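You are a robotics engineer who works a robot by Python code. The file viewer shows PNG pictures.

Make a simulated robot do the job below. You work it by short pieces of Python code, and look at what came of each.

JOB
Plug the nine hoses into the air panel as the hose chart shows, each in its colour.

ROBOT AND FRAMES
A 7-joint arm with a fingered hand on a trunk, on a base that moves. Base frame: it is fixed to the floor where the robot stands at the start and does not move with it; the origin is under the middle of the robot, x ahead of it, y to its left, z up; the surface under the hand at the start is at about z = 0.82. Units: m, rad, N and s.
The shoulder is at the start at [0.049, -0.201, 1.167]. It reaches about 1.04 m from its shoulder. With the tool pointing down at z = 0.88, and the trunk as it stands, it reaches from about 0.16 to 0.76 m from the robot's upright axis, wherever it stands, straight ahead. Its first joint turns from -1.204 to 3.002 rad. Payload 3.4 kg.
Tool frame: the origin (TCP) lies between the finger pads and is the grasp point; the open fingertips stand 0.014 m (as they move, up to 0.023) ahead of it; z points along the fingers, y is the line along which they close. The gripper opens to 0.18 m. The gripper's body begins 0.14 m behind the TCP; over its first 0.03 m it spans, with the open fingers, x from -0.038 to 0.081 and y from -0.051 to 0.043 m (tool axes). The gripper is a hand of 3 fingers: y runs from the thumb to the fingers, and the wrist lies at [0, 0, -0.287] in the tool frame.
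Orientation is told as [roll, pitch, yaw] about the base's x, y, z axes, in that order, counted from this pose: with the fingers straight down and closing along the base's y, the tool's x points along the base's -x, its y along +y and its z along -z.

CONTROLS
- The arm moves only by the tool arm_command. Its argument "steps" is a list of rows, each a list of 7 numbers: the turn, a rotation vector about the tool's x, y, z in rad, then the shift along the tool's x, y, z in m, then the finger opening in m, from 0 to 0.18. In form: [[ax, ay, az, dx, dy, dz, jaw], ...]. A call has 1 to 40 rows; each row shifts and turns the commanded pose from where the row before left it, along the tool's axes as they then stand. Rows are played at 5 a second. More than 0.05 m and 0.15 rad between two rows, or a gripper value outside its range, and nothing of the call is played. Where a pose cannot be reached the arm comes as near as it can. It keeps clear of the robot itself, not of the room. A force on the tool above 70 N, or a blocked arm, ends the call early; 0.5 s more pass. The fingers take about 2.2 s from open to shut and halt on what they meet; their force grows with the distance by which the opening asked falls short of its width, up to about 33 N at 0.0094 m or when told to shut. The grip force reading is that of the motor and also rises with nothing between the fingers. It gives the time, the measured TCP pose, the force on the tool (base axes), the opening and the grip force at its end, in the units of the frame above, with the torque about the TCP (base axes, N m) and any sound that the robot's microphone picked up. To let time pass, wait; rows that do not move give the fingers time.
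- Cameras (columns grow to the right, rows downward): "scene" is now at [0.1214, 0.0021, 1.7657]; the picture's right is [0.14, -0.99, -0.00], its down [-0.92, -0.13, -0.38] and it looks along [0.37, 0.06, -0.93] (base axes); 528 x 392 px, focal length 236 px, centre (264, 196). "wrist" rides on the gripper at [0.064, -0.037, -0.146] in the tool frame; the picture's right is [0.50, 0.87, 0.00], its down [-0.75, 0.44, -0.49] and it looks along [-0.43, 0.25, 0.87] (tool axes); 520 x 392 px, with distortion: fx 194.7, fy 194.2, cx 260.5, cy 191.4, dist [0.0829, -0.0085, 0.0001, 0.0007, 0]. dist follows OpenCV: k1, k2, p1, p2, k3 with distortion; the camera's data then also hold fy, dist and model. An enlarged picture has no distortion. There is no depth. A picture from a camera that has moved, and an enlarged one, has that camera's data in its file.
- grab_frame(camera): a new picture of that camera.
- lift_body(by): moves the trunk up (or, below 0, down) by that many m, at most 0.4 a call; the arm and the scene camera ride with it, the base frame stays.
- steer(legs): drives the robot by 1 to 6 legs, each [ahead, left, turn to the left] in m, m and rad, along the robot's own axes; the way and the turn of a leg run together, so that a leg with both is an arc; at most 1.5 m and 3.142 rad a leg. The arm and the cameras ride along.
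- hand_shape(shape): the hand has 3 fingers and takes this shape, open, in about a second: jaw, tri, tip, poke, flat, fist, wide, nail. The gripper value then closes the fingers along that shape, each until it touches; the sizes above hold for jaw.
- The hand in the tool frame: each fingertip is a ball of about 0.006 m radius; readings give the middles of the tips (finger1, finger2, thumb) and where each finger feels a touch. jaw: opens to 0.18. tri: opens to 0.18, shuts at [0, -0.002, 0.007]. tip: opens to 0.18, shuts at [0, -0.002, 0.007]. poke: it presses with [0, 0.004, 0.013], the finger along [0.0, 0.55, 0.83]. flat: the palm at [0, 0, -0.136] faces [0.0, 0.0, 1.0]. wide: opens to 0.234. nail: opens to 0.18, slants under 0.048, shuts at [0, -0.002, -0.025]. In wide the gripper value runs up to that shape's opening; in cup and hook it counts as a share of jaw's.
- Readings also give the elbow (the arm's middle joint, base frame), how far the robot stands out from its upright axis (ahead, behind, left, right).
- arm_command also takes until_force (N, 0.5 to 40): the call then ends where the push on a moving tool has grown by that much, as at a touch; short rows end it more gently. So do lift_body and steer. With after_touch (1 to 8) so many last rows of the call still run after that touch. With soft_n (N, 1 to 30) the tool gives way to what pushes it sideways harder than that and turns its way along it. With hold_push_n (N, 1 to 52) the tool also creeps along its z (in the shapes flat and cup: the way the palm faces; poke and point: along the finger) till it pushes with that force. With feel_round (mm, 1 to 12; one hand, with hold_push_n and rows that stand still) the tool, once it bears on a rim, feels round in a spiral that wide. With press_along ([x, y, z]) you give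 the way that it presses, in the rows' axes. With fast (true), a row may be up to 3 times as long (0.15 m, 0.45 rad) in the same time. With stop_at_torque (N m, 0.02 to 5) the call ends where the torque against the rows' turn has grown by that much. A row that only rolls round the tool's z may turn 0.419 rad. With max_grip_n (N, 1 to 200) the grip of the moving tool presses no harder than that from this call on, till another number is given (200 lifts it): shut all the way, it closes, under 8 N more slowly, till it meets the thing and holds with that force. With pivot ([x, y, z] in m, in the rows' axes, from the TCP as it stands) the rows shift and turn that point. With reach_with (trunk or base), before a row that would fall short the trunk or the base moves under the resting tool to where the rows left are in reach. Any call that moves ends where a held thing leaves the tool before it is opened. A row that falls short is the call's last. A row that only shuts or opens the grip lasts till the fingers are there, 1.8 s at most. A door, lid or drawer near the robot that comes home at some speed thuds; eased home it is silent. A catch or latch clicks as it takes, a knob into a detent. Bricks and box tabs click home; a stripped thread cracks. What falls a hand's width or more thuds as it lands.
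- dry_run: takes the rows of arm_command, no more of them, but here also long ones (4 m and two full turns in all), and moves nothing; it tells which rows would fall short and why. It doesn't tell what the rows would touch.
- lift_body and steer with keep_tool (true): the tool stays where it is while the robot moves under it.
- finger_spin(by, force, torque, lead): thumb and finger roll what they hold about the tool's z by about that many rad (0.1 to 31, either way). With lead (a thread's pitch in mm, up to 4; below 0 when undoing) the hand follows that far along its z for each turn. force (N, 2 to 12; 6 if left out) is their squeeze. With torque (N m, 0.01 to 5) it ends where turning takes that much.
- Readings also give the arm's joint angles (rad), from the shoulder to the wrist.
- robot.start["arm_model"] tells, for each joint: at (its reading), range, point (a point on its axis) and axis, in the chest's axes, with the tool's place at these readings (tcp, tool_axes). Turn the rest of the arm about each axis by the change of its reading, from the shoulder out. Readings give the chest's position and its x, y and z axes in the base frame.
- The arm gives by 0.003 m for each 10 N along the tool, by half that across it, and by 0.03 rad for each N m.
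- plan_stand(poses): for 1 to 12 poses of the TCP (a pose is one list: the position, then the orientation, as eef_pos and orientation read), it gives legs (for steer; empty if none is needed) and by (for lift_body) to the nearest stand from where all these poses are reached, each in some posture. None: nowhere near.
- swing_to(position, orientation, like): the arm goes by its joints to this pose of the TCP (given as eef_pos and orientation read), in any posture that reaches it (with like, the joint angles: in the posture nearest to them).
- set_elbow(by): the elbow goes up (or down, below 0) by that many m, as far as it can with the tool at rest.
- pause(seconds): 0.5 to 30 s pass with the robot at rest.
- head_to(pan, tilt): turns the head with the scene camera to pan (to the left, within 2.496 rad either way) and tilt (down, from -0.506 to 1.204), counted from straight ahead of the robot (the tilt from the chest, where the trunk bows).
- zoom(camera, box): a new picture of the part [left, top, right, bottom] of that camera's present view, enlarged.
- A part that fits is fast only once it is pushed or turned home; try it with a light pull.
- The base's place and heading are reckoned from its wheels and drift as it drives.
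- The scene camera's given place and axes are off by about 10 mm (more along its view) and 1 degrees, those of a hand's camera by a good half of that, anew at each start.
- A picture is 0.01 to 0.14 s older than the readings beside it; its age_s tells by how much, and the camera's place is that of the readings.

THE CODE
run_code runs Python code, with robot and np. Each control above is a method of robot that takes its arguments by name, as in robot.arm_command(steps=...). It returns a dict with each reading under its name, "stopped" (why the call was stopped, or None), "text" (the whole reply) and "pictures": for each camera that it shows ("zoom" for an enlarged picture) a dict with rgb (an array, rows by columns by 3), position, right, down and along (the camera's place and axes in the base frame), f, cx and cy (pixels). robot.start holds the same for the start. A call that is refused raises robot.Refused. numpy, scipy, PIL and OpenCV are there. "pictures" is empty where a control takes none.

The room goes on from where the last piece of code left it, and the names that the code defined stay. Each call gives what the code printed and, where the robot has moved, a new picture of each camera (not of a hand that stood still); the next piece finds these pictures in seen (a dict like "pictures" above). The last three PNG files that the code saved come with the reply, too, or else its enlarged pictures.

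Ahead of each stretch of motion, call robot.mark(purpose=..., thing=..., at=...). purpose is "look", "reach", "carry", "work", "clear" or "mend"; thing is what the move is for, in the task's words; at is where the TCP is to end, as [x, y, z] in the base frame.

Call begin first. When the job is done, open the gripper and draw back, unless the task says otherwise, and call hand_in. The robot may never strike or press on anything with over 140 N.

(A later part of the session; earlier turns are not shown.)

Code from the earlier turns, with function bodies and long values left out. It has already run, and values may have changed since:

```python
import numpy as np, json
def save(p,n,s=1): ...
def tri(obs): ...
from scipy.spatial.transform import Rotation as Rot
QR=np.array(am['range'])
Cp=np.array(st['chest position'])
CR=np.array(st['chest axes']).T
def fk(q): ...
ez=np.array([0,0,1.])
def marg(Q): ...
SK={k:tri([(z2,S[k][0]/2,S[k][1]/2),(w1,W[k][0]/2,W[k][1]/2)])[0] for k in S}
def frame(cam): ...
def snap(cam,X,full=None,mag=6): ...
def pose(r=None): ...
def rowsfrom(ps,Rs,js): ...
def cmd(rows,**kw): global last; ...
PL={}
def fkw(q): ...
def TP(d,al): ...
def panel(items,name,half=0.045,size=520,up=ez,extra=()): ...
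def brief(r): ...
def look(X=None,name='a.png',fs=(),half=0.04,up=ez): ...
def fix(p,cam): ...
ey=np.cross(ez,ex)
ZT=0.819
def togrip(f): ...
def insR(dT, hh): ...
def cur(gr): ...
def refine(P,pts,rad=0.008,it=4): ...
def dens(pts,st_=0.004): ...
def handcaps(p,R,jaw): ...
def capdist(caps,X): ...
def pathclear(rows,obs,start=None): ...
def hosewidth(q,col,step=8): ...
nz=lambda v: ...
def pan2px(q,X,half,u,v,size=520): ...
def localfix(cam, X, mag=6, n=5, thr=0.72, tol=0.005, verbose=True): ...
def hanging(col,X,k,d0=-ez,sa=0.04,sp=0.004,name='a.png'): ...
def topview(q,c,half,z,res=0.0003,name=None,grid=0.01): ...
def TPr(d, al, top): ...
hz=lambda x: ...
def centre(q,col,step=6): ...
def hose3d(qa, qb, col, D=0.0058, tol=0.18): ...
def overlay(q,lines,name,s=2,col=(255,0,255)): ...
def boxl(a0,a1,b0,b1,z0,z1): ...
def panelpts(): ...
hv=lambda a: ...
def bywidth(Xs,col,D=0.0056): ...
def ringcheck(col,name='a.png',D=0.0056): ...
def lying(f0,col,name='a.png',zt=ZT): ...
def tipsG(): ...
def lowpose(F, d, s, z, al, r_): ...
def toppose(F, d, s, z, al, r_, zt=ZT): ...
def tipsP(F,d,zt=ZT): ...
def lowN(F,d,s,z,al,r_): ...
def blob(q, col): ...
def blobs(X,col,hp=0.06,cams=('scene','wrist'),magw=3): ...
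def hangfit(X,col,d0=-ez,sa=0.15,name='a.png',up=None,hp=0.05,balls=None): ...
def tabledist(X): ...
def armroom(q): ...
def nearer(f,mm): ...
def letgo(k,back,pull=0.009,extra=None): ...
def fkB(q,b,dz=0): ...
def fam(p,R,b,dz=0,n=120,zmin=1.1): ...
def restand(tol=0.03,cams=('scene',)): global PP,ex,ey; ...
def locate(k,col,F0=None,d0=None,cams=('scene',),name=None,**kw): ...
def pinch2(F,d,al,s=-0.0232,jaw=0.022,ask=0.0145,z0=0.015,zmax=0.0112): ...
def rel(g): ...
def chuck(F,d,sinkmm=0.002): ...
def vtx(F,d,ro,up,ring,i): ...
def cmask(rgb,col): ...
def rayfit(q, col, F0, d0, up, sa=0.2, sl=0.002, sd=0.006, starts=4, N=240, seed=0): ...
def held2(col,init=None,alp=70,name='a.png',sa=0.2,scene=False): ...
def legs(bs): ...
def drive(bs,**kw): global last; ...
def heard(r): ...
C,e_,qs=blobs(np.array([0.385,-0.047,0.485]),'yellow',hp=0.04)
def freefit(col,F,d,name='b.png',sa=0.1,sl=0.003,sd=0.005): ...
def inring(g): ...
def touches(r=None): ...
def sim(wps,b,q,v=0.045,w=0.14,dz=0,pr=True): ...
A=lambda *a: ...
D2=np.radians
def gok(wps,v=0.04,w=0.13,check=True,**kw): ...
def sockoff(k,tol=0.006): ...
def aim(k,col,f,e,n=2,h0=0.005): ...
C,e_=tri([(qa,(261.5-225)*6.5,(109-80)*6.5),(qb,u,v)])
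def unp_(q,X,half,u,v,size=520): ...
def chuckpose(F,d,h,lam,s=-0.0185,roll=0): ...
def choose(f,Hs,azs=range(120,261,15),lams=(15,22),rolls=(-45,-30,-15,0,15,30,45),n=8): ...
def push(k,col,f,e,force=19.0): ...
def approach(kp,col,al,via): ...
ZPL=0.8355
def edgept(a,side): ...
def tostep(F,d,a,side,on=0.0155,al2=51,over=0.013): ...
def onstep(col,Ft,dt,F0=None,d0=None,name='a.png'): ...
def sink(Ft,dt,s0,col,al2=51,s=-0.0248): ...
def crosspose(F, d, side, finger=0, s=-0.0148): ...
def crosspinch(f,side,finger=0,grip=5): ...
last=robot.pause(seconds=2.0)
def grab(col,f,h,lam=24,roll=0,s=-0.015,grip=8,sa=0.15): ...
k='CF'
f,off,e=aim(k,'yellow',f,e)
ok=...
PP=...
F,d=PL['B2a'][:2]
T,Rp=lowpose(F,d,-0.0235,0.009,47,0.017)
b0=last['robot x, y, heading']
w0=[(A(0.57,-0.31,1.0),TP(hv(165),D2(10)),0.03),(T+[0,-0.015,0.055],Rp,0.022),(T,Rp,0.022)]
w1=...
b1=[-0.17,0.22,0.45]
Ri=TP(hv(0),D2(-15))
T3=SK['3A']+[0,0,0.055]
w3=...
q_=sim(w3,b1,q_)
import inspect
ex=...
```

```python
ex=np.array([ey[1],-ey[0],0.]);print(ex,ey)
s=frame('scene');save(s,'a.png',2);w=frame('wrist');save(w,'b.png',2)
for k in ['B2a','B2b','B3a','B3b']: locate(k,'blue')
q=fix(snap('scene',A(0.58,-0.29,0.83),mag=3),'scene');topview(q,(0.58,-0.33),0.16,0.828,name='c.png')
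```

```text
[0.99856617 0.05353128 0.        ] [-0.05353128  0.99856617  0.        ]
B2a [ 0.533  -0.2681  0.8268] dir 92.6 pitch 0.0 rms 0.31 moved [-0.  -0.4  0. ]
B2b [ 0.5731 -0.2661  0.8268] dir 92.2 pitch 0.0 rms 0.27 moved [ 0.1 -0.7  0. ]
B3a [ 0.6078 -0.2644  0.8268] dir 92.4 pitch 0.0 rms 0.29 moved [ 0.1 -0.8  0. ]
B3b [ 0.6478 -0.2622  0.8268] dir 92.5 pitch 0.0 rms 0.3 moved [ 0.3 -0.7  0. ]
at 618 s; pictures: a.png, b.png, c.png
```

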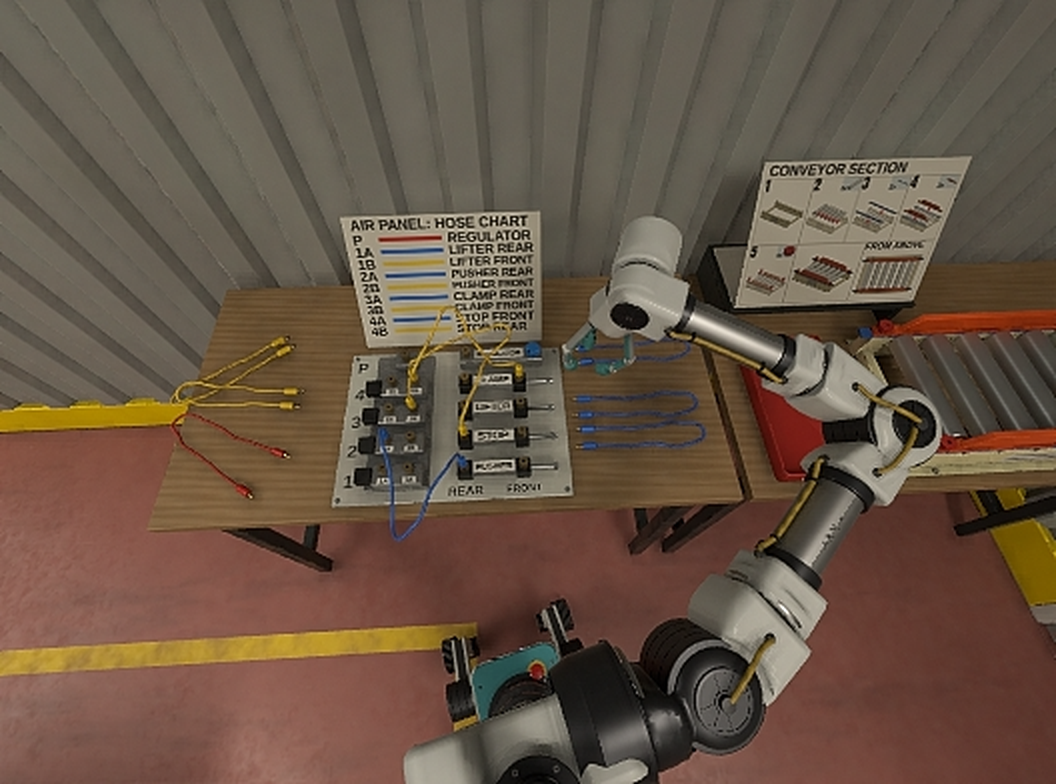

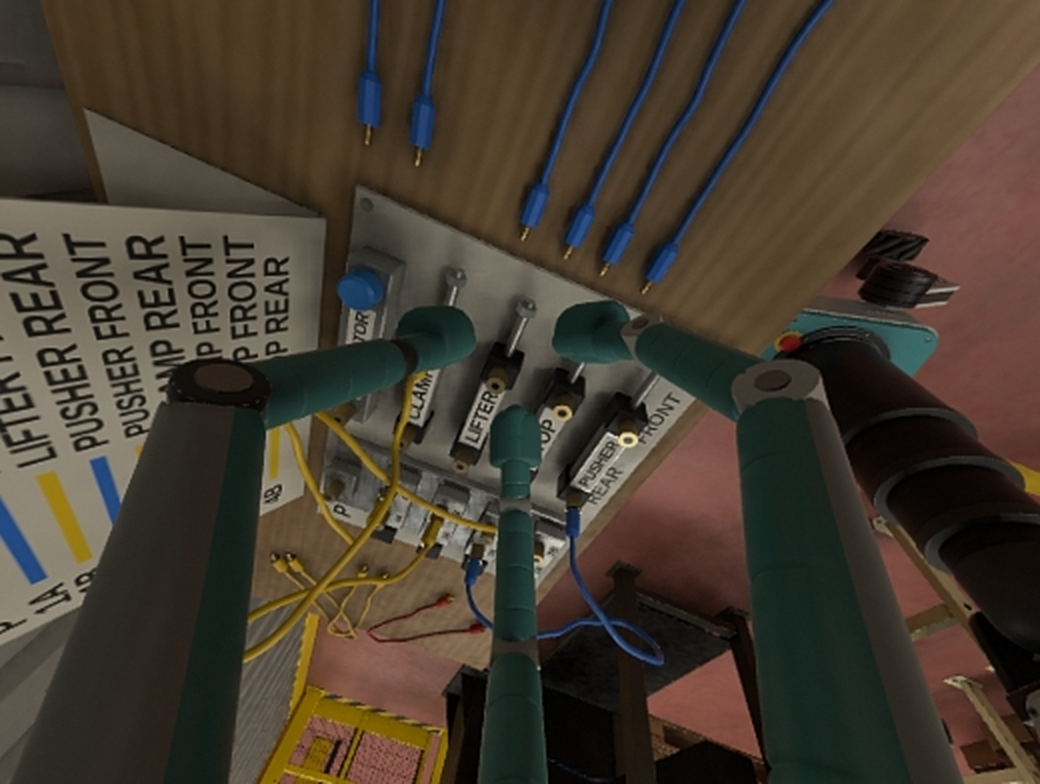

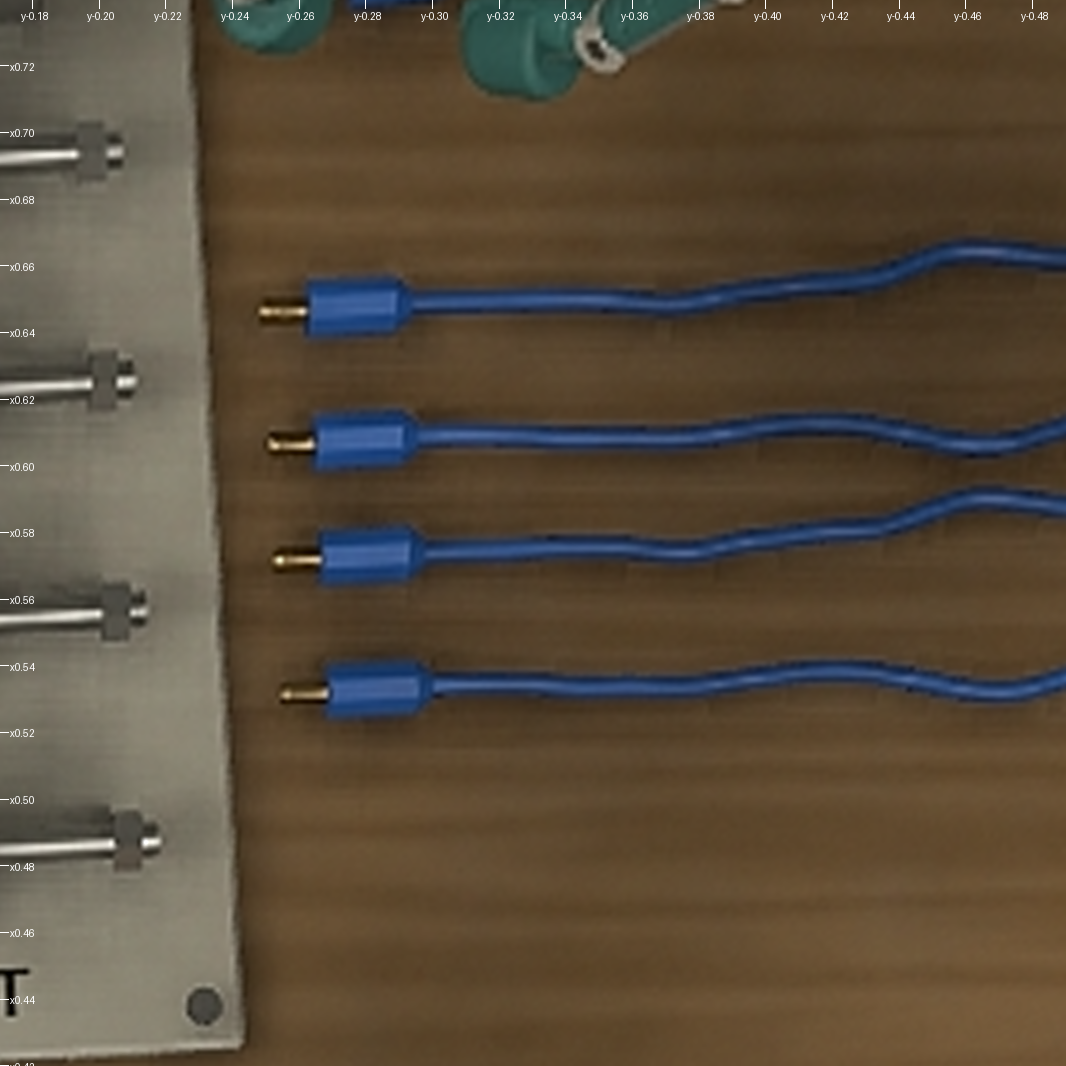

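```python
F,d=PL['B2a'][:2];Fn,dn=PL['B2b'][:2]
Nb=np.array([Fn-s*dn for s in np.arange(0,0.03,0.003)]);Nh=np.array([Fn-s*dn-[0,0,0.005] for s in np.arange(0.03,0.15,0.003)])
for al in (39,41,43,45,47):
    for jaw in (0.022,0.0145):
        T,R=lowpose(F,d,-0.0243,0.0088,al,jaw/2+0.006);c=handcaps(T,R,jaw)
        print(al,jaw,round((capdist(c,Nb).min()-0.008)*1000,1),round((capdist(c,Nh).min()-0.003)*1000,1),round(capdist(c,PP).min()*1000,1))
```

```text
39 0.022 -0.8 5.0 44.0
39 0.0145 2.2 7.7 48.6
41 0.022 -0.8 4.8 44.7
41 0.0145 2.2 7.6 49.1
43 0.022 -0.8 4.6 45.4
43 0.0145 2.2 7.4 49.7
45 0.022 -0.9 4.3 46.1
45 0.0145 2.2 7.2 50.3
47 0.022 -0.9 4.1 46.9
47 0.0145 2.1 7.0 50.9
at 618 s; pictures: none, as the robot has not moved
```

```python
l=np.cross(ez,d)
for al in (35,39,43,47,51):
    T,R=lowpose(F,d,-0.0243,0.0088,al,0.017);c=handcaps(T,R,0.022)
    print(al)
    for a,b,r in c[:12]:
        if (a-F)@l<-0.002 or (b-F)@l<-0.002: print('   ',[(np.array([(X-F)@d,(X-F)@l,X[2]-ZT])*1000).round(0).tolist() for X in (a,b)],r)
```

```text
35
    [[-24.0, -15.0, 9.0], [-53.0, -36.0, 28.0]] 0.0068
    [[-28.0, -20.0, 8.0], [-35.0, -24.0, 15.0]] 0.0118
    [[-53.0, -36.0, 28.0], [-89.0, -51.0, 65.0]] 0.008
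    [[-89.0, -51.0, 65.0], [-115.0, -29.0, 125.0]] 0.009
39
    [[-24.0, -15.0, 9.0], [-54.0, -36.0, 26.0]] 0.0068
    [[-28.0, -20.0, 8.0], [-35.0, -24.0, 14.0]] 0.0118
    [[-54.0, -36.0, 26.0], [-93.0, -51.0, 60.0]] 0.008
    [[-93.0, -51.0, 60.0], [-123.0, -29.0, 118.0]] 0.009
43
    [[-24.0, -15.0, 9.0], [-55.0, -36.0, 24.0]] 0.0068
    [[-28.0, -20.0, 8.0], [-35.0, -24.0, 13.0]] 0.0118
    [[-55.0, -36.0, 24.0], [-96.0, -51.0, 55.0]] 0.008
    [[-96.0, -51.0, 55.0], [-130.0, -29.0, 111.0]] 0.009
47
    [[-24.0, -15.0, 9.0], [-56.0, -36.0, 22.0]] 0.0068
    [[-27.0, -20.0, 8.0], [-36.0, -24.0, 12.0]] 0.0118
    [[-56.0, -36.0, 22.0], [-99.0, -51.0, 50.0]] 0.008
    [[-99.0, -51.0, 50.0], [-137.0, -29.0, 103.0]] 0.009
51
    [[-24.0, -15.0, 9.0], [-57.0, -36.0, 20.0]] 0.0068
    [[-27.0, -20.0, 8.0], [-36.0, -24.0, 12.0]] 0.0118
    [[-57.0, -36.0, 20.0], [-102.0, -51.0, 45.0]] 0.008
    [[-102.0, -51.0, 45.0], [-144.0, -29.0, 95.0]] 0.009
at 618 s; pictures: none, as the robot has not moved
```

```python
f=approach('B2a','blue',45,[(A(0.57,-0.31,1.0),TP(hv(165),D2(10)),0.03)])
```

```text
went 22 rows; err mm [-2.2  0.6 -1.9] deg [-0.2 -0.5  0.1] F [-0.5, 0.2, 0.5] stop None q [1.587, 1.581, -1.686, 2.115, 2.147, -0.911, -0.012]
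[0.251, -0.6899, 1.1639]
B2a [ 0.5327 -0.2665  0.8268] dir 93.2 pitch 0.0 rms 0.19 moved [-0.3  1.6  0. ]
[[ -6.9   1.7  41.5]
 [-25.4 -12.9  22.4]
 [-24.7  16.8  21. ]]
at 623 s; pictures: scene, wrist, b.png
```

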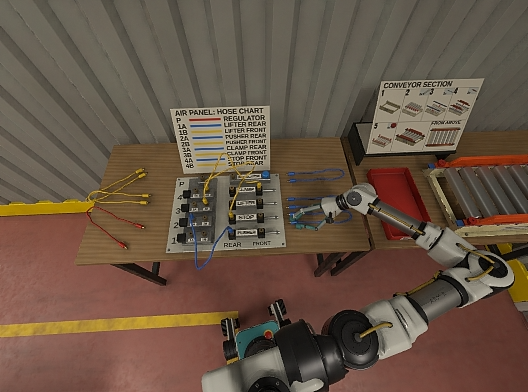

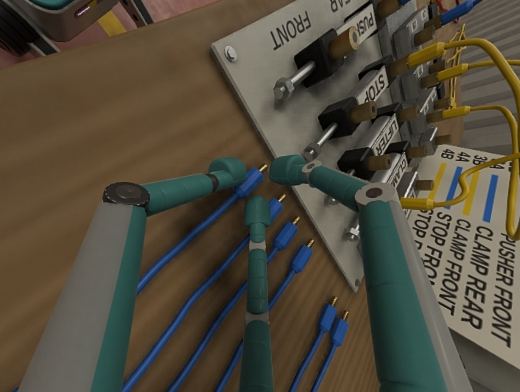

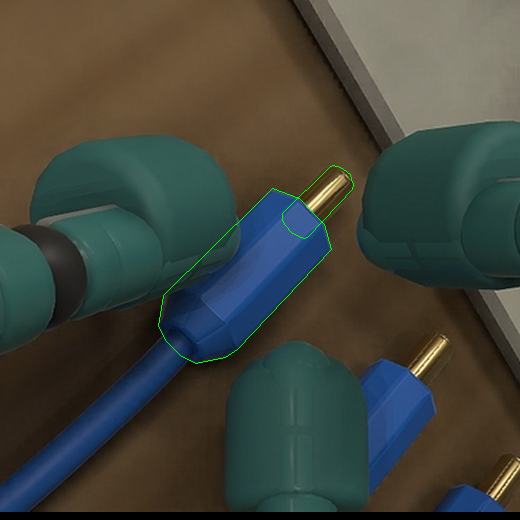

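```python
F,d=f[:2];ok=pinch2(F,d,45,s=-0.0243);print(ok,touches())
look(F-0.012*d,half=0.04)
# plate edge as the hand camera sees it
q=fix(snap('wrist',edgept(0.034,-1),mag=3),'wrist');topview(q,edgept(0.034,-1)[:2],0.04,0.8275,res=0.0001,name='b.png',grid=0.005);print(edgept(0.034,-1))
```

```text
went 1 rows; err mm [ 0.4 -0.8  0.3] deg [ 0.3 -0.1  0.1] F [-0.2, -0.6, -0.6] stop None q [1.574, 1.569, -1.691, 2.11, 2.133, -0.901, -0.021]
went 6 rows; err mm [-0.8 -1.3  5.7] deg [ 0.1 -0.2 -0. ] F [0.6, -0.9, 1.0] stop stopped in row 6: the force on the tool changed by as much as was asked; the commanded pose now lies on the row's line, as far along as the tool got q [1.56, 1.56, -1.695, 2.098, 2.14, -0.888, -0.04]
  p [0.5332, -0.291, 0.8397] F [0.6, -0.9, 1.0] T [0.0, 0.01, 0.01] w 0.0233 g 0.0
  tipsG [[0.3, -18.2, 6.4], [15.2, 8.2, 6.8], [-14.2, 8.8, 7.4]]
  touchG [None, [12.2, 12.7, 14.1], [-13.8, 12.3, 13.8]]
  > stopped in row 6: the force on the tool changed by as much as was asked; the commanded pose now lies on the row's line, as far along as the tool got
[[ -7.1   0.6  29. ]
 [-25.4 -14.3  10.1]
 [-25.5  15.1   9.3]]
  p [0.5349, -0.2892, 0.8374] F [-0.7, -0.8, 1.9] T [-0.01, 0.05, 0.01] w 0.0182 g 3.0
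  tipsG [[0.4, -11.2, 5.6], [13.0, 7.1, 6.5], [-13.7, 7.3, 7.2]]
  > mean force: [-0.25, -0.68, 1.65]
  touchG [[-0.6, -7.7, 9.8], [7.7, 7.1, 6.3], [-10.0, 9.3, 10.3]]
[[-10.9  -1.3  22.3]
 [-23.2 -13.9   8.7]
 [-22.9  12.8   8.2]]
True 3
[ 0.51785703 -0.23719689  0.8355    ]
at 627 s; pictures: scene, wrist, a.png, b.png
```

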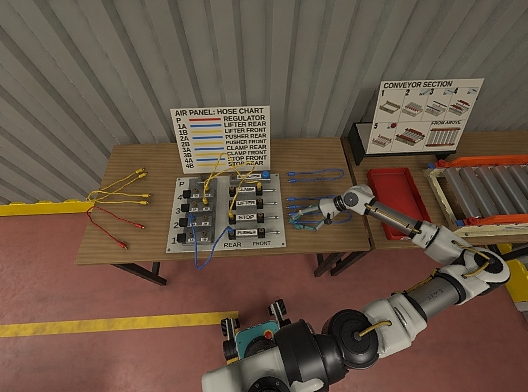

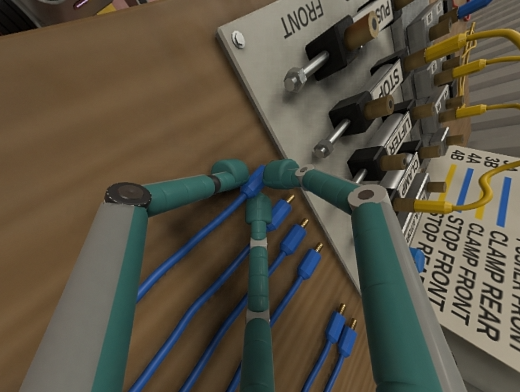

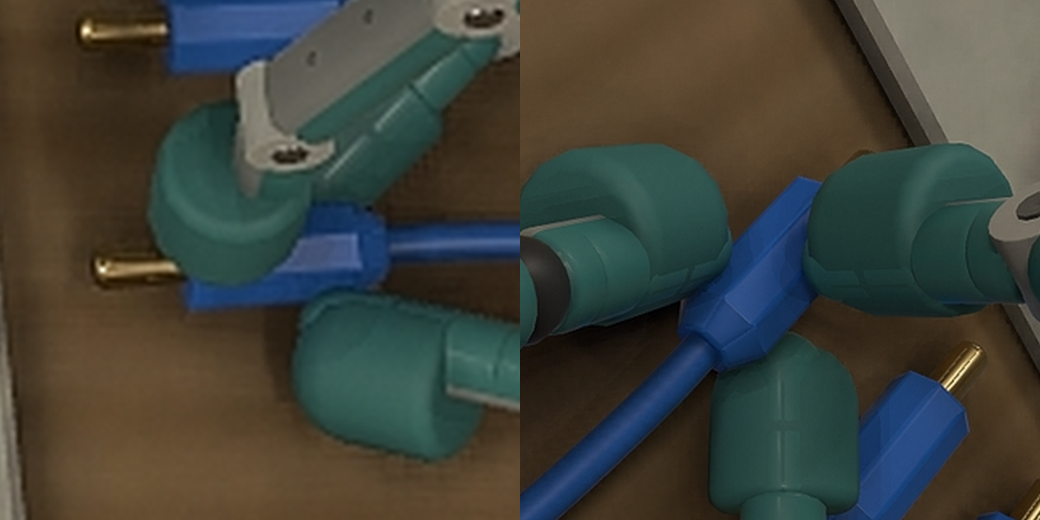

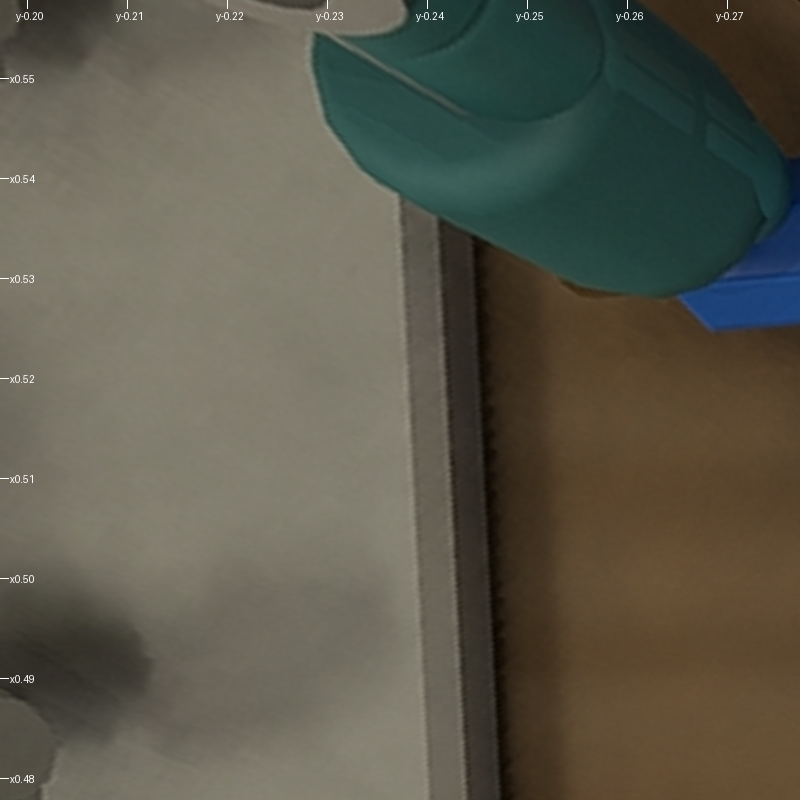

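```python
Ft,dt,s0=tostep(F,d,0.034,-1);print(tipsP(Ft,dt));look(Ft-0.012*dt,fs=[(Ft,dt,0.)],half=0.035)
```

```text
went 8 rows; err mm [ 0.3  1.9 -0.1] deg [-0.3  0.3  0. ] F [-0.8, -0.3, 0.2] stop None q [1.517, 1.545, -1.676, 2.154, 2.211, -0.773, -0.068]
  p [0.5195, -0.2436, 0.8503] F [-0.8, -0.3, 0.2] T [0.03, 0.02, -0.01] w 0.0177 g 3.7
  tipsG [[0.1, -9.5, 5.2], [12.6, 8.3, 7.4], [-13.7, 7.3, 7.2]]
  touchG [[0.2, -6.0, 8.3], [8.6, 8.3, 6.7], [-8.1, 7.7, 7.2]]
[[-12.   -1.3  35.5]
 [-21.4 -13.9  20.2]
 [-20.9  12.3  21. ]]
at 629 s; pictures: scene, wrist, a.png
```

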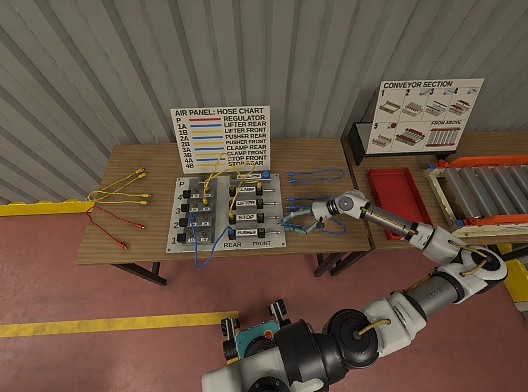

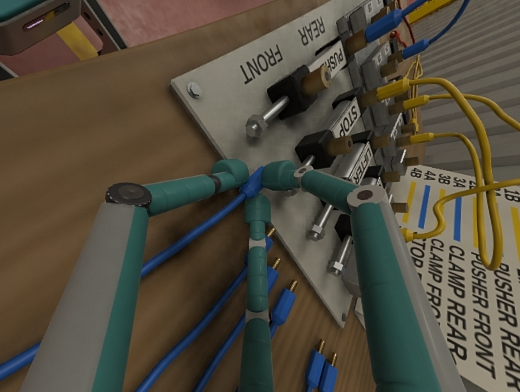

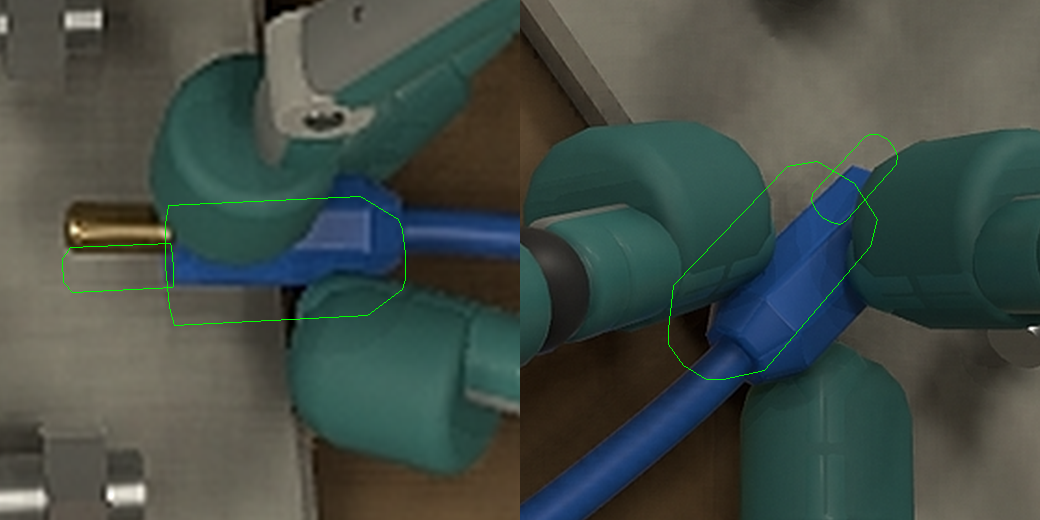

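```python
g=sink(Ft,dt,s0,'blue')
```

```text
along error mm 1.9
went 5 rows; err mm [ 0.1 -0.4  6.9] deg [ 0.2 -0.2  0. ] F [0.2, -0.1, 2.3] stop stopped in row 5: the force on the tool changed by as much as was asked; the commanded pose now lies on the row's line, as far along as the tool got q [1.499, 1.536, -1.677, 2.136, 2.215, -0.773, -0.08]
  p [0.5192, -0.2466, 0.8414] F [0.2, -0.1, 2.3] T [0.07, -0.02, -0.02] w 0.0228 g 0.1
  tipsG [[-0.0, -13.6, 6.7], [15.7, 9.0, 7.3], [-15.4, 9.1, 7.2]]
  touchG [[1.2, -12.0, 11.2], None, None]
  > stopped in row 5: the force on the tool changed by as much as was asked; the commanded pose now lies on the row's line, as far along as the tool got
scores [22.4, 22.4, 22.3] ang [0.  0.1 0.3] F [ 0.5212 -0.2227  0.8349] d [0.02 1.   0.01] moved [ 3.3 -1.  -0.6]
plug along, left, up mm [-1.6 -3.  -0.2] yaw -4.4 pitch 0.3
[[ -9.8   2.3  28.7]
 [-22.4 -14.4  10.8]
 [-24.9  16.6  10.8]]
at 632 s; pictures: scene, wrist, a.png
```

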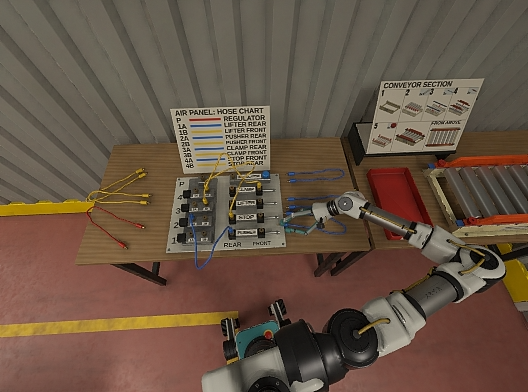

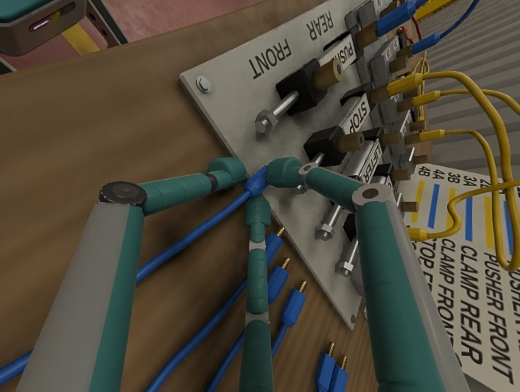

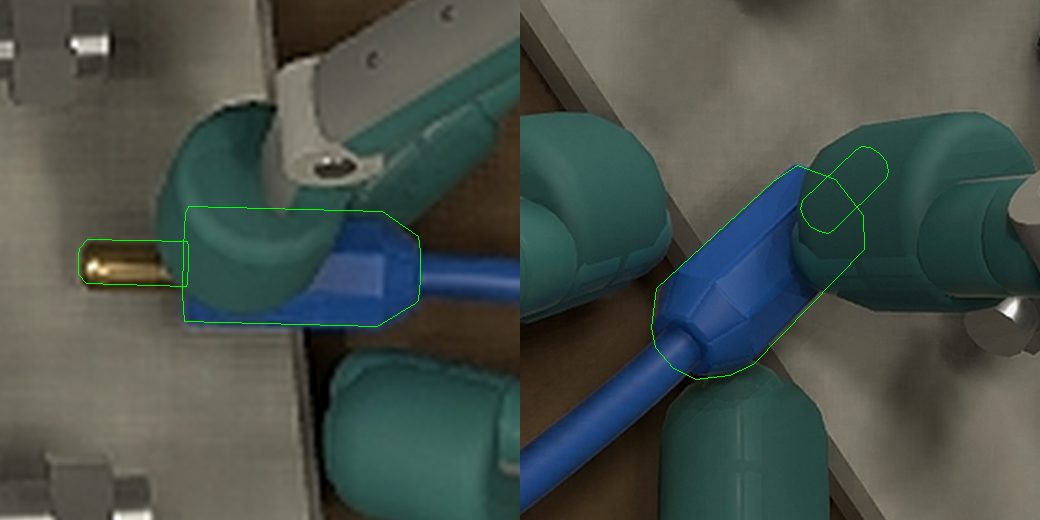

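```python
p,R=pose();dg=nz(g[1]*[1,1,0]);lg=np.cross(ez,dg);pt=p+0.001*dg-0.001*lg
r=cmd(rowsfrom([p,pt,pt],[R]*3,[0,0.0,0.0]),max_grip_n=6);brief(r)
f=held2('blue',init=g[:2],scene=True)
```

```text
p [0.5197, -0.2457, 0.8406] F [-0.1, -1.1, 2.2] T [0.02, -0.01, -0.03] w 0.0154 g 6.1
  tipsG [[0.0, -14.9, 6.9], [10.0, 6.3, 7.6], [-10.6, 5.7, 6.4]]
  touchG [[1.6, -13.3, 11.9], [7.3, 3.5, 7.2], [-6.9, 5.0, 6.3]]
scores [19.7, 19.6, 19.5, 19.5] ang [0.  0.  0.1 0.1] k 0.969 | tilt 87.9 G: F [  2.3 -10.5  21.2] alpha 52.8 side 4.2 ball dist [12.3 10.5 11.9] ball s [ -8.8 -20.3 -22.4]
at 633 s; pictures: scene, wrist, a.png
```

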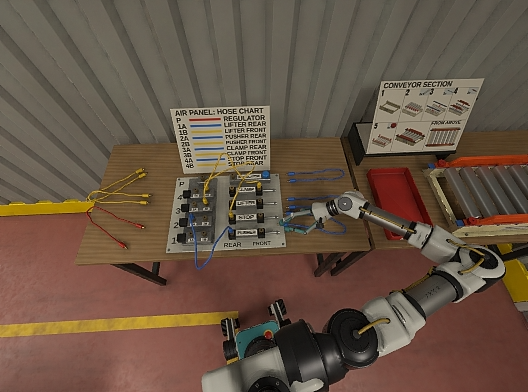

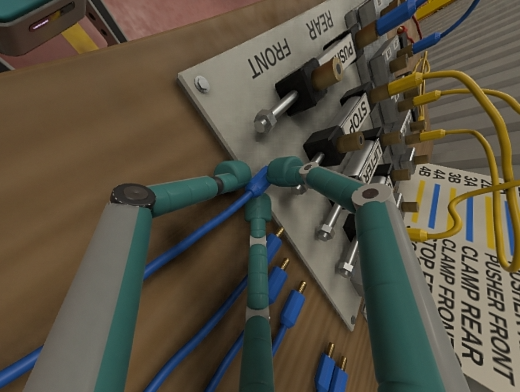

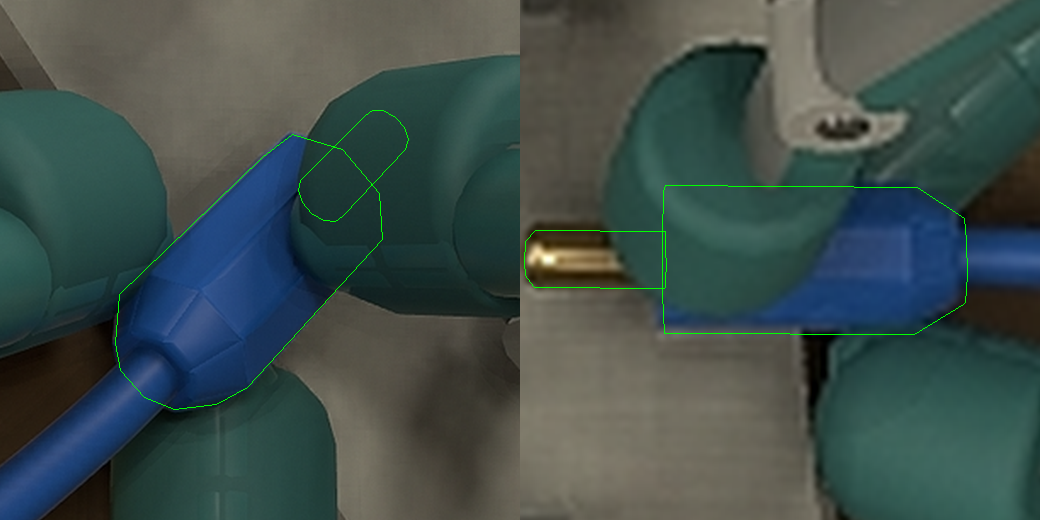

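```python
gr=togrip(f);p,R=pose();b0=np.array(last['robot x, y, heading']);q0=np.array(last['joint angles']);print(b0,q0)
W1=[(p+[0,-0.004,0.02],R,None,0.012),(A(0.53,-0.30,1.0),TP(hv(88),D2(35)),None),(A(0.51,-0.29,1.18),TP(hv(70),D2(20)),None),(A(0.49,-0.27,1.31),TP(hv(45),D2(18)),None)]
q1=sim(W1,b0,q0,v=0.035)
b1=np.array([-0.17,0.22,0.45]);p1,R1,_=fkB(q1,b1,0);print(p1,np.degrees(np.arctan2(*(R1@gr[1])[[1,0]])),R1@gr[1])
for hd in (0,10,20):
    Ri=insR(gr[1],hv(hd+180));Ti=SK['3A']+[0,0,0.02]-Ri@(gr[0]+0.0145*gr[1])
    print(hd,Ti,capdist(handcaps(Ti-[0,0,0.035],Ri,0.015),PP).min())
    q2=sim([(A(0.35,0.21,1.12),TP(hv(30),D2(0)),None),(A(0.50,0.21,1.07),TP(hv(hd+5),D2(-30)),None),(Ti,Ri,None)],b1,q1)
```

```text
[ 0.0064 -0.153   0.305 ] [ 1.499  1.532 -1.677  2.14   2.21  -0.771 -0.073]
40 rows; end [ 1.95  1.76 -2.29  1.99  2.62 -0.81  1.41  0.    1.52] min margins [1.02 0.81 0.   0.22 0.24 0.57 1.6 ] err 0.0 elbow 1.19
[0.32545147 0.17411376 1.31002565] 48.19498156907843 [ 0.54836591  0.61320579 -0.56865865]
0 [0.60404655 0.1463933  0.93811069] -0.00137472386195878
17 rows; end [ 0.38  1.68 -2.38  0.69  2.85 -0.19  1.9   0.09  1.22] min margins [1.06 0.59 0.13 0.33 0.   0.94 1.  ] err 0.094 elbow 1.22
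10 [0.60387272 0.14716675 0.93811069] -0.0010396075655912992
16 rows; end [ 0.29  1.79 -2.53  0.54  2.85 -0.09  1.69  0.13  1.19] min margins [1.06 0.59 0.03 0.33 0.   0.94 1.18] err 0.131 elbow 1.19
20 [0.60356723 0.14789826 0.93811069] -0.001423247270080726
15 rows; end [ 0.36  1.82 -2.57  0.66  2.84 -0.16  1.55  0.1   1.22] min margins [1.06 0.59 0.   0.33 0.   0.94 1.25] err 0.099 elbow 1.22
at 633 s; pictures: none, as the robot has not moved
```

```python
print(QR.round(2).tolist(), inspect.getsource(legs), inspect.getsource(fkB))
print([l for l in last['text'].split('\n') if 'stands out' in l or 'ahead' in l])
res=[]
for hd in (0,15,30):
  Ri=insR(gr[1],hv(hd+180));Ti=SK['3A']+[0,0,0.02]-Ri@(gr[0]+0.0145*gr[1])
  for bx in (-0.08,0.0,0.05):
    for by in (0.15,0.25,0.35):
      for th in (0.3,0.6,0.9):
        q=fam(Ti,Ri,np.array([bx,by,th]),n=40)
        if q is not None: res.append((marg(q),hd,bx,by,th,*q))
res.sort(reverse=True);print(np.array(res[:30]).round(2))
```

```text
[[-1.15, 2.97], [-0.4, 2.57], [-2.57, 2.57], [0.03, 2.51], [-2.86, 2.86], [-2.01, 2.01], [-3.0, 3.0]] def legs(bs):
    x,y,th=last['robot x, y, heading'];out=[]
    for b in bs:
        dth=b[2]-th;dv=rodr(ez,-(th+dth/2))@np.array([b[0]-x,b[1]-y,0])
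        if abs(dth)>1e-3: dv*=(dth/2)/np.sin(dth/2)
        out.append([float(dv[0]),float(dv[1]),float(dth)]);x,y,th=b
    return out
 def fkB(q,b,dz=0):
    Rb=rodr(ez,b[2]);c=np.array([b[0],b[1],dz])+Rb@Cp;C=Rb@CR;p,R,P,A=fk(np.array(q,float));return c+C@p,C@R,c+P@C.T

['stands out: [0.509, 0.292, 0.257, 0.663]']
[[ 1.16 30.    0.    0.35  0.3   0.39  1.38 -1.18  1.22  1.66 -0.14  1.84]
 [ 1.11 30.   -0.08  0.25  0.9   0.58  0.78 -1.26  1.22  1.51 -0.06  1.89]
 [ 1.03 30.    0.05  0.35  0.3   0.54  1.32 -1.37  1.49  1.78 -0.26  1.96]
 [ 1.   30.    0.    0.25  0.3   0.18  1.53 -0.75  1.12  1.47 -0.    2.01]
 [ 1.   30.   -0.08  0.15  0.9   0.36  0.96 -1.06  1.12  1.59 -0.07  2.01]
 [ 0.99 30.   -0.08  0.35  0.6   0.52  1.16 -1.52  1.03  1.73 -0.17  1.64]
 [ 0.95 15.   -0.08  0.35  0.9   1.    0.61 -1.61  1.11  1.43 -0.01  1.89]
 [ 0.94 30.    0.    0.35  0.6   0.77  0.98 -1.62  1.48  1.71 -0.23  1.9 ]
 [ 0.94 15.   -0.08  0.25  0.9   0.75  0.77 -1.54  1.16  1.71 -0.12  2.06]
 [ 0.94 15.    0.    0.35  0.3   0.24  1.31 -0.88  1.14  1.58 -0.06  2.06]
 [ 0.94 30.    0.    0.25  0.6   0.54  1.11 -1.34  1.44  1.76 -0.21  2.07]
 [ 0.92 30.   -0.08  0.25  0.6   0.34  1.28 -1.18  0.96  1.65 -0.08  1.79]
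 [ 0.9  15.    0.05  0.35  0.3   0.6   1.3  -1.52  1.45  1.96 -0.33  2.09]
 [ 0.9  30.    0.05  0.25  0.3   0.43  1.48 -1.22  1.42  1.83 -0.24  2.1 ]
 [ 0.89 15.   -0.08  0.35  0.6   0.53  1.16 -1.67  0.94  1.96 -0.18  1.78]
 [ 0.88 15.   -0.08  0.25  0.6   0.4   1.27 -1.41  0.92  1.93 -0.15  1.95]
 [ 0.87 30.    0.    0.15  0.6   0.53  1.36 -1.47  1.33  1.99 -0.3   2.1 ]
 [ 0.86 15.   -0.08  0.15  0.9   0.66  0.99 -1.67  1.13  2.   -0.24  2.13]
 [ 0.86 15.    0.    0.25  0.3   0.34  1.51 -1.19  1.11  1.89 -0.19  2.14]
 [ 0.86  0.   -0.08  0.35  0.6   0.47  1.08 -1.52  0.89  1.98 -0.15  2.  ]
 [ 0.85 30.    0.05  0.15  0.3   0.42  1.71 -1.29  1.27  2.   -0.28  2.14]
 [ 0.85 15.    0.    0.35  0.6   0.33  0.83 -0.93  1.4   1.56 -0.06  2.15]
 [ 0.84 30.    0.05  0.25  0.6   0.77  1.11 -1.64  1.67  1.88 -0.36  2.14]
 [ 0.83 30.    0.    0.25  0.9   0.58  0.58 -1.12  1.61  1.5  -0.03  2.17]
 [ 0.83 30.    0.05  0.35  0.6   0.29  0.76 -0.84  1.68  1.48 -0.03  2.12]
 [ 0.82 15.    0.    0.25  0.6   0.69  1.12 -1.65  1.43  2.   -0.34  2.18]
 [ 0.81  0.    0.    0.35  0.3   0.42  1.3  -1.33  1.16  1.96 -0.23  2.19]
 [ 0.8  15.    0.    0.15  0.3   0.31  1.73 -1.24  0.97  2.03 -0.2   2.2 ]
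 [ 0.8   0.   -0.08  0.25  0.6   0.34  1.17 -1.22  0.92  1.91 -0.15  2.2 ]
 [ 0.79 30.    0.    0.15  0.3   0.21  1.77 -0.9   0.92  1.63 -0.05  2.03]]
at 633 s; pictures: none, as the robot has not moved
```

```python
b1=np.array([-0.08,0.27,0.6]);print(fkB(q1,b1,0)[0])
hd=10;Ri=insR(gr[1],hv(hd+180));Ti=SK['3A']+[0,0,0.02]-Ri@(gr[0]+0.0145*gr[1])
q2=sim([(A(0.33,0.24,1.25),TP(hv(45),D2(15)),None),(A(0.35,0.21,1.10),TP(hv(30),D2(0)),None),(A(0.50,0.21,1.07),TP(hv(hd+5),D2(-25)),None),(Ti,Ri,None)],b1,q1)
robot.mark(purpose='carry',thing='blue hose to 3A',at=Ti.tolist())
r=gok(W1,v=0.035,max_grip_n=8);brief(r);f=held2('blue',init=cur(gr))
```

```text
[0.41674524 0.29866835 1.31002565]
16 rows; end [ 0.62  1.55 -2.55  1.09  2.81 -0.37  1.66  0.    1.29] min margins [0.74 0.67 0.   0.   0.05 0.9  1.12] err 0.0 elbow 1.29
went 15 rows; err mm [-2.1 -0.5 -1.1] deg [-0.1 -0.  -0.2] F [0.0, 0.2, 0.0] stop None q [2.459, 1.031, -1.26, 1.934, 2.229, -2.004, 1.733]
  p [0.4879, -0.2705, 1.3089] F [0.0, 0.2, 0.0] T [0.03, -0.01, 0.0] w 0.0151 g 5.9
  tipsG [[0.1, -13.4, 6.3], [10.9, 5.9, 7.8], [-10.6, 5.7, 6.4]]
  touchG [[1.9, -8.9, 9.7], [7.7, 4.4, 6.1], [-5.7, 4.9, 5.7]]
scores [17.3, 17.2, 17.1, 13.3] ang [0.  0.2 0.1 2.3] k 0.968 | tilt 48.8 G: F [ 4.2 -9.1 22.3] alpha 59.4 side 5.3 ball dist [12.3 10.2 13.6] ball s [-11.8 -19.4 -22.4]
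at 637 s; pictures: scene, wrist, a.png
```

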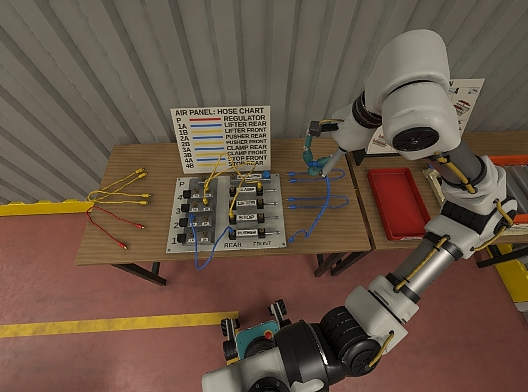

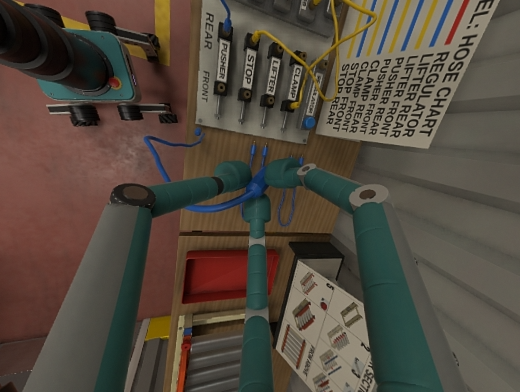

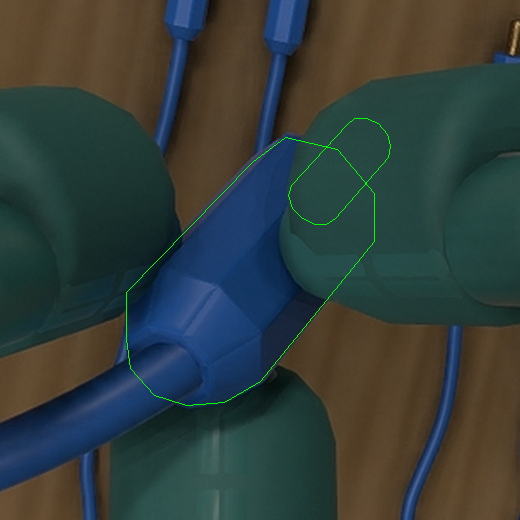

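```python
gr=togrip(f)
s=fix(frame('scene'),'scene');w=fix(frame('wrist'),'wrist')
X,e=tri([(s,290,240),(w,198,132)]);print(X,e)
C,e,qs=blobs(X,'blue',hp=0.03);print(C,e);panel([(q,[],C) for q in qs],'a.png',half=0.06)
```

```text
[ 0.43529403 -0.25540419  0.88601101] [np.float64(0.003968090622601112), np.float64(0.003968090622601068)]
[nan nan nan] nan
Traceback (most recent call last):
  File "code262", line 4, in <module>
    C,e,qs=blobs(X,'blue',hp=0.03);print(C,e);panel([(q,[],C) for q in qs],'a.png',half=0.06)
                                              ~~~~~^^^^^^^^^^^^^^^^^^^^^^^^^^^^^^^^^^^^^^^^^^
  File "code38", line 16, in panel
    W_.paste(drawplug(q,fs,None,s=s,PD=PD,up=up,extra=extra).crop((int(u[0]-size/2),int(u[1]-size/2),int(u[0]-size/2)+size,int(u[1]-size/2)+size)),(i*size,0))
             ~~~~~~~~^^^^^^^^^^^^^^^^^^^^^^^^^^^^^^^^^^^^^^^
  File "code16", line 19, in drawplug
    im=Image.fromarray(p['rgb']).resize((int(p['rgb'].shape[1]*s),int(p['rgb'].shape[0]*s)),Image.LANCZOS);dr=ImageDraw.Draw(im)
                                         ~~~^^^^^^^^^^^^^^^^^^^^^
ValueError: cannot convert float NaN to integer
at 640 s; pictures: 2100_zoom.png, 2102_zoom.png
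```

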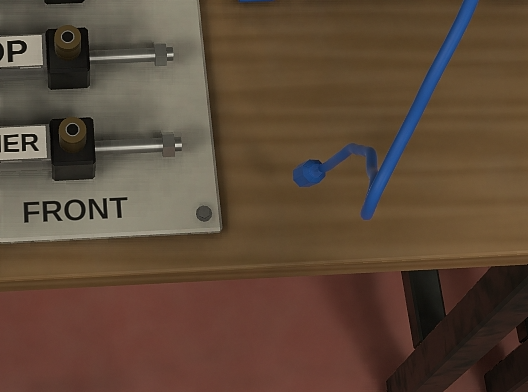

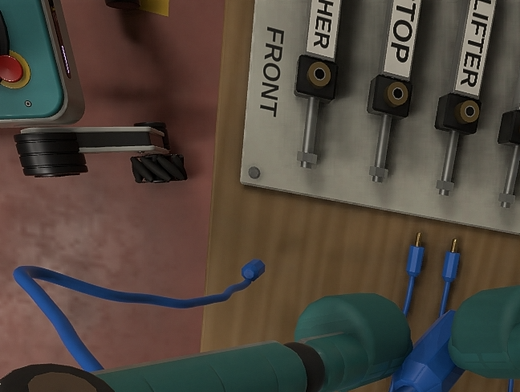

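```python
b1=np.array([-0.11,0.25,0.65]);q0=np.array(last['joint angles']);print(fkB(q0,b1,0)[0])
Ri=insR(gr[1],hv(190));Ti=SK['3A']+[0,0,0.025]-Ri@(gr[0]+0.0145*gr[1])
q2=sim([(A(0.36,0.25,1.13),TP(hv(40),D2(5)),None),(A(0.50,0.21,1.07),TP(hv(18),D2(-20)),None),(Ti,Ri,None)],b1,q0)
last=robot.lift_body(by=0.18);print(last['eef_pos'],last['stopped'])
drive([b1]);brief(last)
```

```text
[0.31189854 0.37167872 1.15956207]
27 rows; end [ 1.69  1.02 -2.32  0.95  2.86 -1.69  3.    0.13  1.32] min margins [0.22 0.91 0.08 0.48 0.   0.   0.  ] err 0.126 elbow 1.32
[0.4905, -0.2704, 1.4888] None
base [-0.1114, 0.2565, 0.654] None tcp [0.384, 0.3097, 1.4905] g 5.4 0.0144
  p [0.384, 0.3097, 1.4905] F [-0.4, 0.4, -0.9] T [0.03, -0.03, -0.01] w 0.0144 g 5.4
  tipsG [[0.7, -14.0, 6.6], [10.9, 5.9, 7.8], [-10.6, 5.7, 6.4]]
  touchG [[1.4, -11.2, 9.0], [7.2, 3.7, 5.7], [-5.8, 4.6, 5.9]]
at 648 s; pictures: scene, wrist
```

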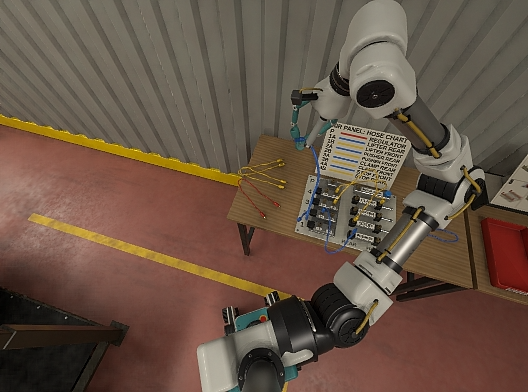

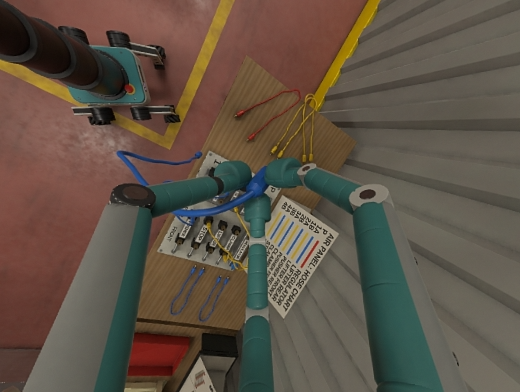

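```python
print(last['text']);q0=np.array(last['joint angles']);b1=np.array(last['robot x, y, heading']);print(fkB(q0,b1,0.18)[0],fkw(q0)[0],pose()[0]);print(Cp,CR)
```

```text
clock: 647.9
eef_pos: [0.384, 0.3097, 1.4905]
orientation: [0.16, 0.27, -1.456]
contact_force: [-0.4, 0.4, -0.9]
wrist_torque: [0.03, -0.03, -0.01]
gripper_width: 0.0144
grasp_force: 5.4
shape: jaw
fingertips: [[0.0118, 0.0076, 0.0066], [-0.0106, 0.0065, 0.0078], [0.0004, -0.012, 0.0064]]
touch: [[0.009, 0.0068, 0.009], [-0.0068, 0.0044, 0.0057], [-0.0011, -0.0073, 0.0059]]
joint angles: [2.292, 0.991, -1.229, 1.881, 2.157, -2.011, 1.7]
elbow: [0.3467, -0.0335, 1.5144]
trunk travel left (down, up): [-0.455, 0.087]
robot x, y, heading: [-0.1114, 0.2565, 0.654]
stands out: [0.472, 0.287, 0.27, 0.594]
chest position: [-0.1066, 0.2487, 1.3481]
chest axes: [[0.7936, 0.6084, -0.006], [-0.6084, 0.7936, 0.0047], [0.0076, -0.0001, 1.0]]
head pan, tilt: [-0.302, 1.052]
[0.31000846 0.37986533 1.33956207] [0.28707296 0.35641561 1.37380987] [0.384  0.3097 1.4905]
[ 0.0307 -0.0046  1.1687] [[ 0.9952  0.      0.0982]
 [ 0.0004  1.     -0.0039]
 [-0.0982  0.0039  0.9952]]
at 648 s; pictures: none, as the robot has not moved
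```

```python
print(fkB([1.499,1.532,-1.677,2.14,2.21,-0.771,-0.073],b0)[0],[0.5197,-0.2457,0.8406])
print(fkB([2.459,1.031,-1.26,1.934,2.229,-2.004,1.733],b0)[0],[0.4879,-0.2705,1.3089])
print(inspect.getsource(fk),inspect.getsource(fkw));print(robot.start['arm_model'])
p,R=pose();pf,Rf,P=fkw(q0);print(P,np.degrees(Rot.from_matrix(R@Rf.T).as_rotvec()),p-0.287*R[:,2])
```

```text
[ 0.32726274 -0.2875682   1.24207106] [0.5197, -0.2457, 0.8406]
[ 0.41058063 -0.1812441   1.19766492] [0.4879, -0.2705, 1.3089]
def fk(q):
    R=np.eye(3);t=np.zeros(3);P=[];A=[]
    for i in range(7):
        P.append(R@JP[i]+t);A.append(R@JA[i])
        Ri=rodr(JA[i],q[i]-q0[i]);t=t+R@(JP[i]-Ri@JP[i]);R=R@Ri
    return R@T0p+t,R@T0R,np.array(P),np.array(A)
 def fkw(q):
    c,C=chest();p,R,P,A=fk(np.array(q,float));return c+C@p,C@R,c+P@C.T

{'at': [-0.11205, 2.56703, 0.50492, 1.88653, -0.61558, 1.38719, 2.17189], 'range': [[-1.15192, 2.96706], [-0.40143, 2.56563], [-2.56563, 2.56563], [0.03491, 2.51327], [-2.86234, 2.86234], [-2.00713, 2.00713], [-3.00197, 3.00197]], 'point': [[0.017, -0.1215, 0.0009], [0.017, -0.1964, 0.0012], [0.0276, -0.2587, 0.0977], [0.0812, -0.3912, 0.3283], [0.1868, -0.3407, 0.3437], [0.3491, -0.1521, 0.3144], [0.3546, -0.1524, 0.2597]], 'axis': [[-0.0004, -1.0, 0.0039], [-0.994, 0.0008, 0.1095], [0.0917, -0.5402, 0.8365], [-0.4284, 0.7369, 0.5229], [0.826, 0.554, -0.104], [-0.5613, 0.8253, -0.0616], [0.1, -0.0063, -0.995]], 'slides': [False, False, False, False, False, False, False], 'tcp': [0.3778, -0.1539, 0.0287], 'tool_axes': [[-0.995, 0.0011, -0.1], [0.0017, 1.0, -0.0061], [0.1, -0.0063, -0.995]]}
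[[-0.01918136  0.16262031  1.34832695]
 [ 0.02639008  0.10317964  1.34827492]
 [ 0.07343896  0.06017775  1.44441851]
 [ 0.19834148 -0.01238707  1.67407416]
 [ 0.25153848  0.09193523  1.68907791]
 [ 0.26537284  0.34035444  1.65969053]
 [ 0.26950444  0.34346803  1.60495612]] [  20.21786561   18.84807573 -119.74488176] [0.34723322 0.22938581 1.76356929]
at 648 s; pictures: none, as the robot has not moved
```

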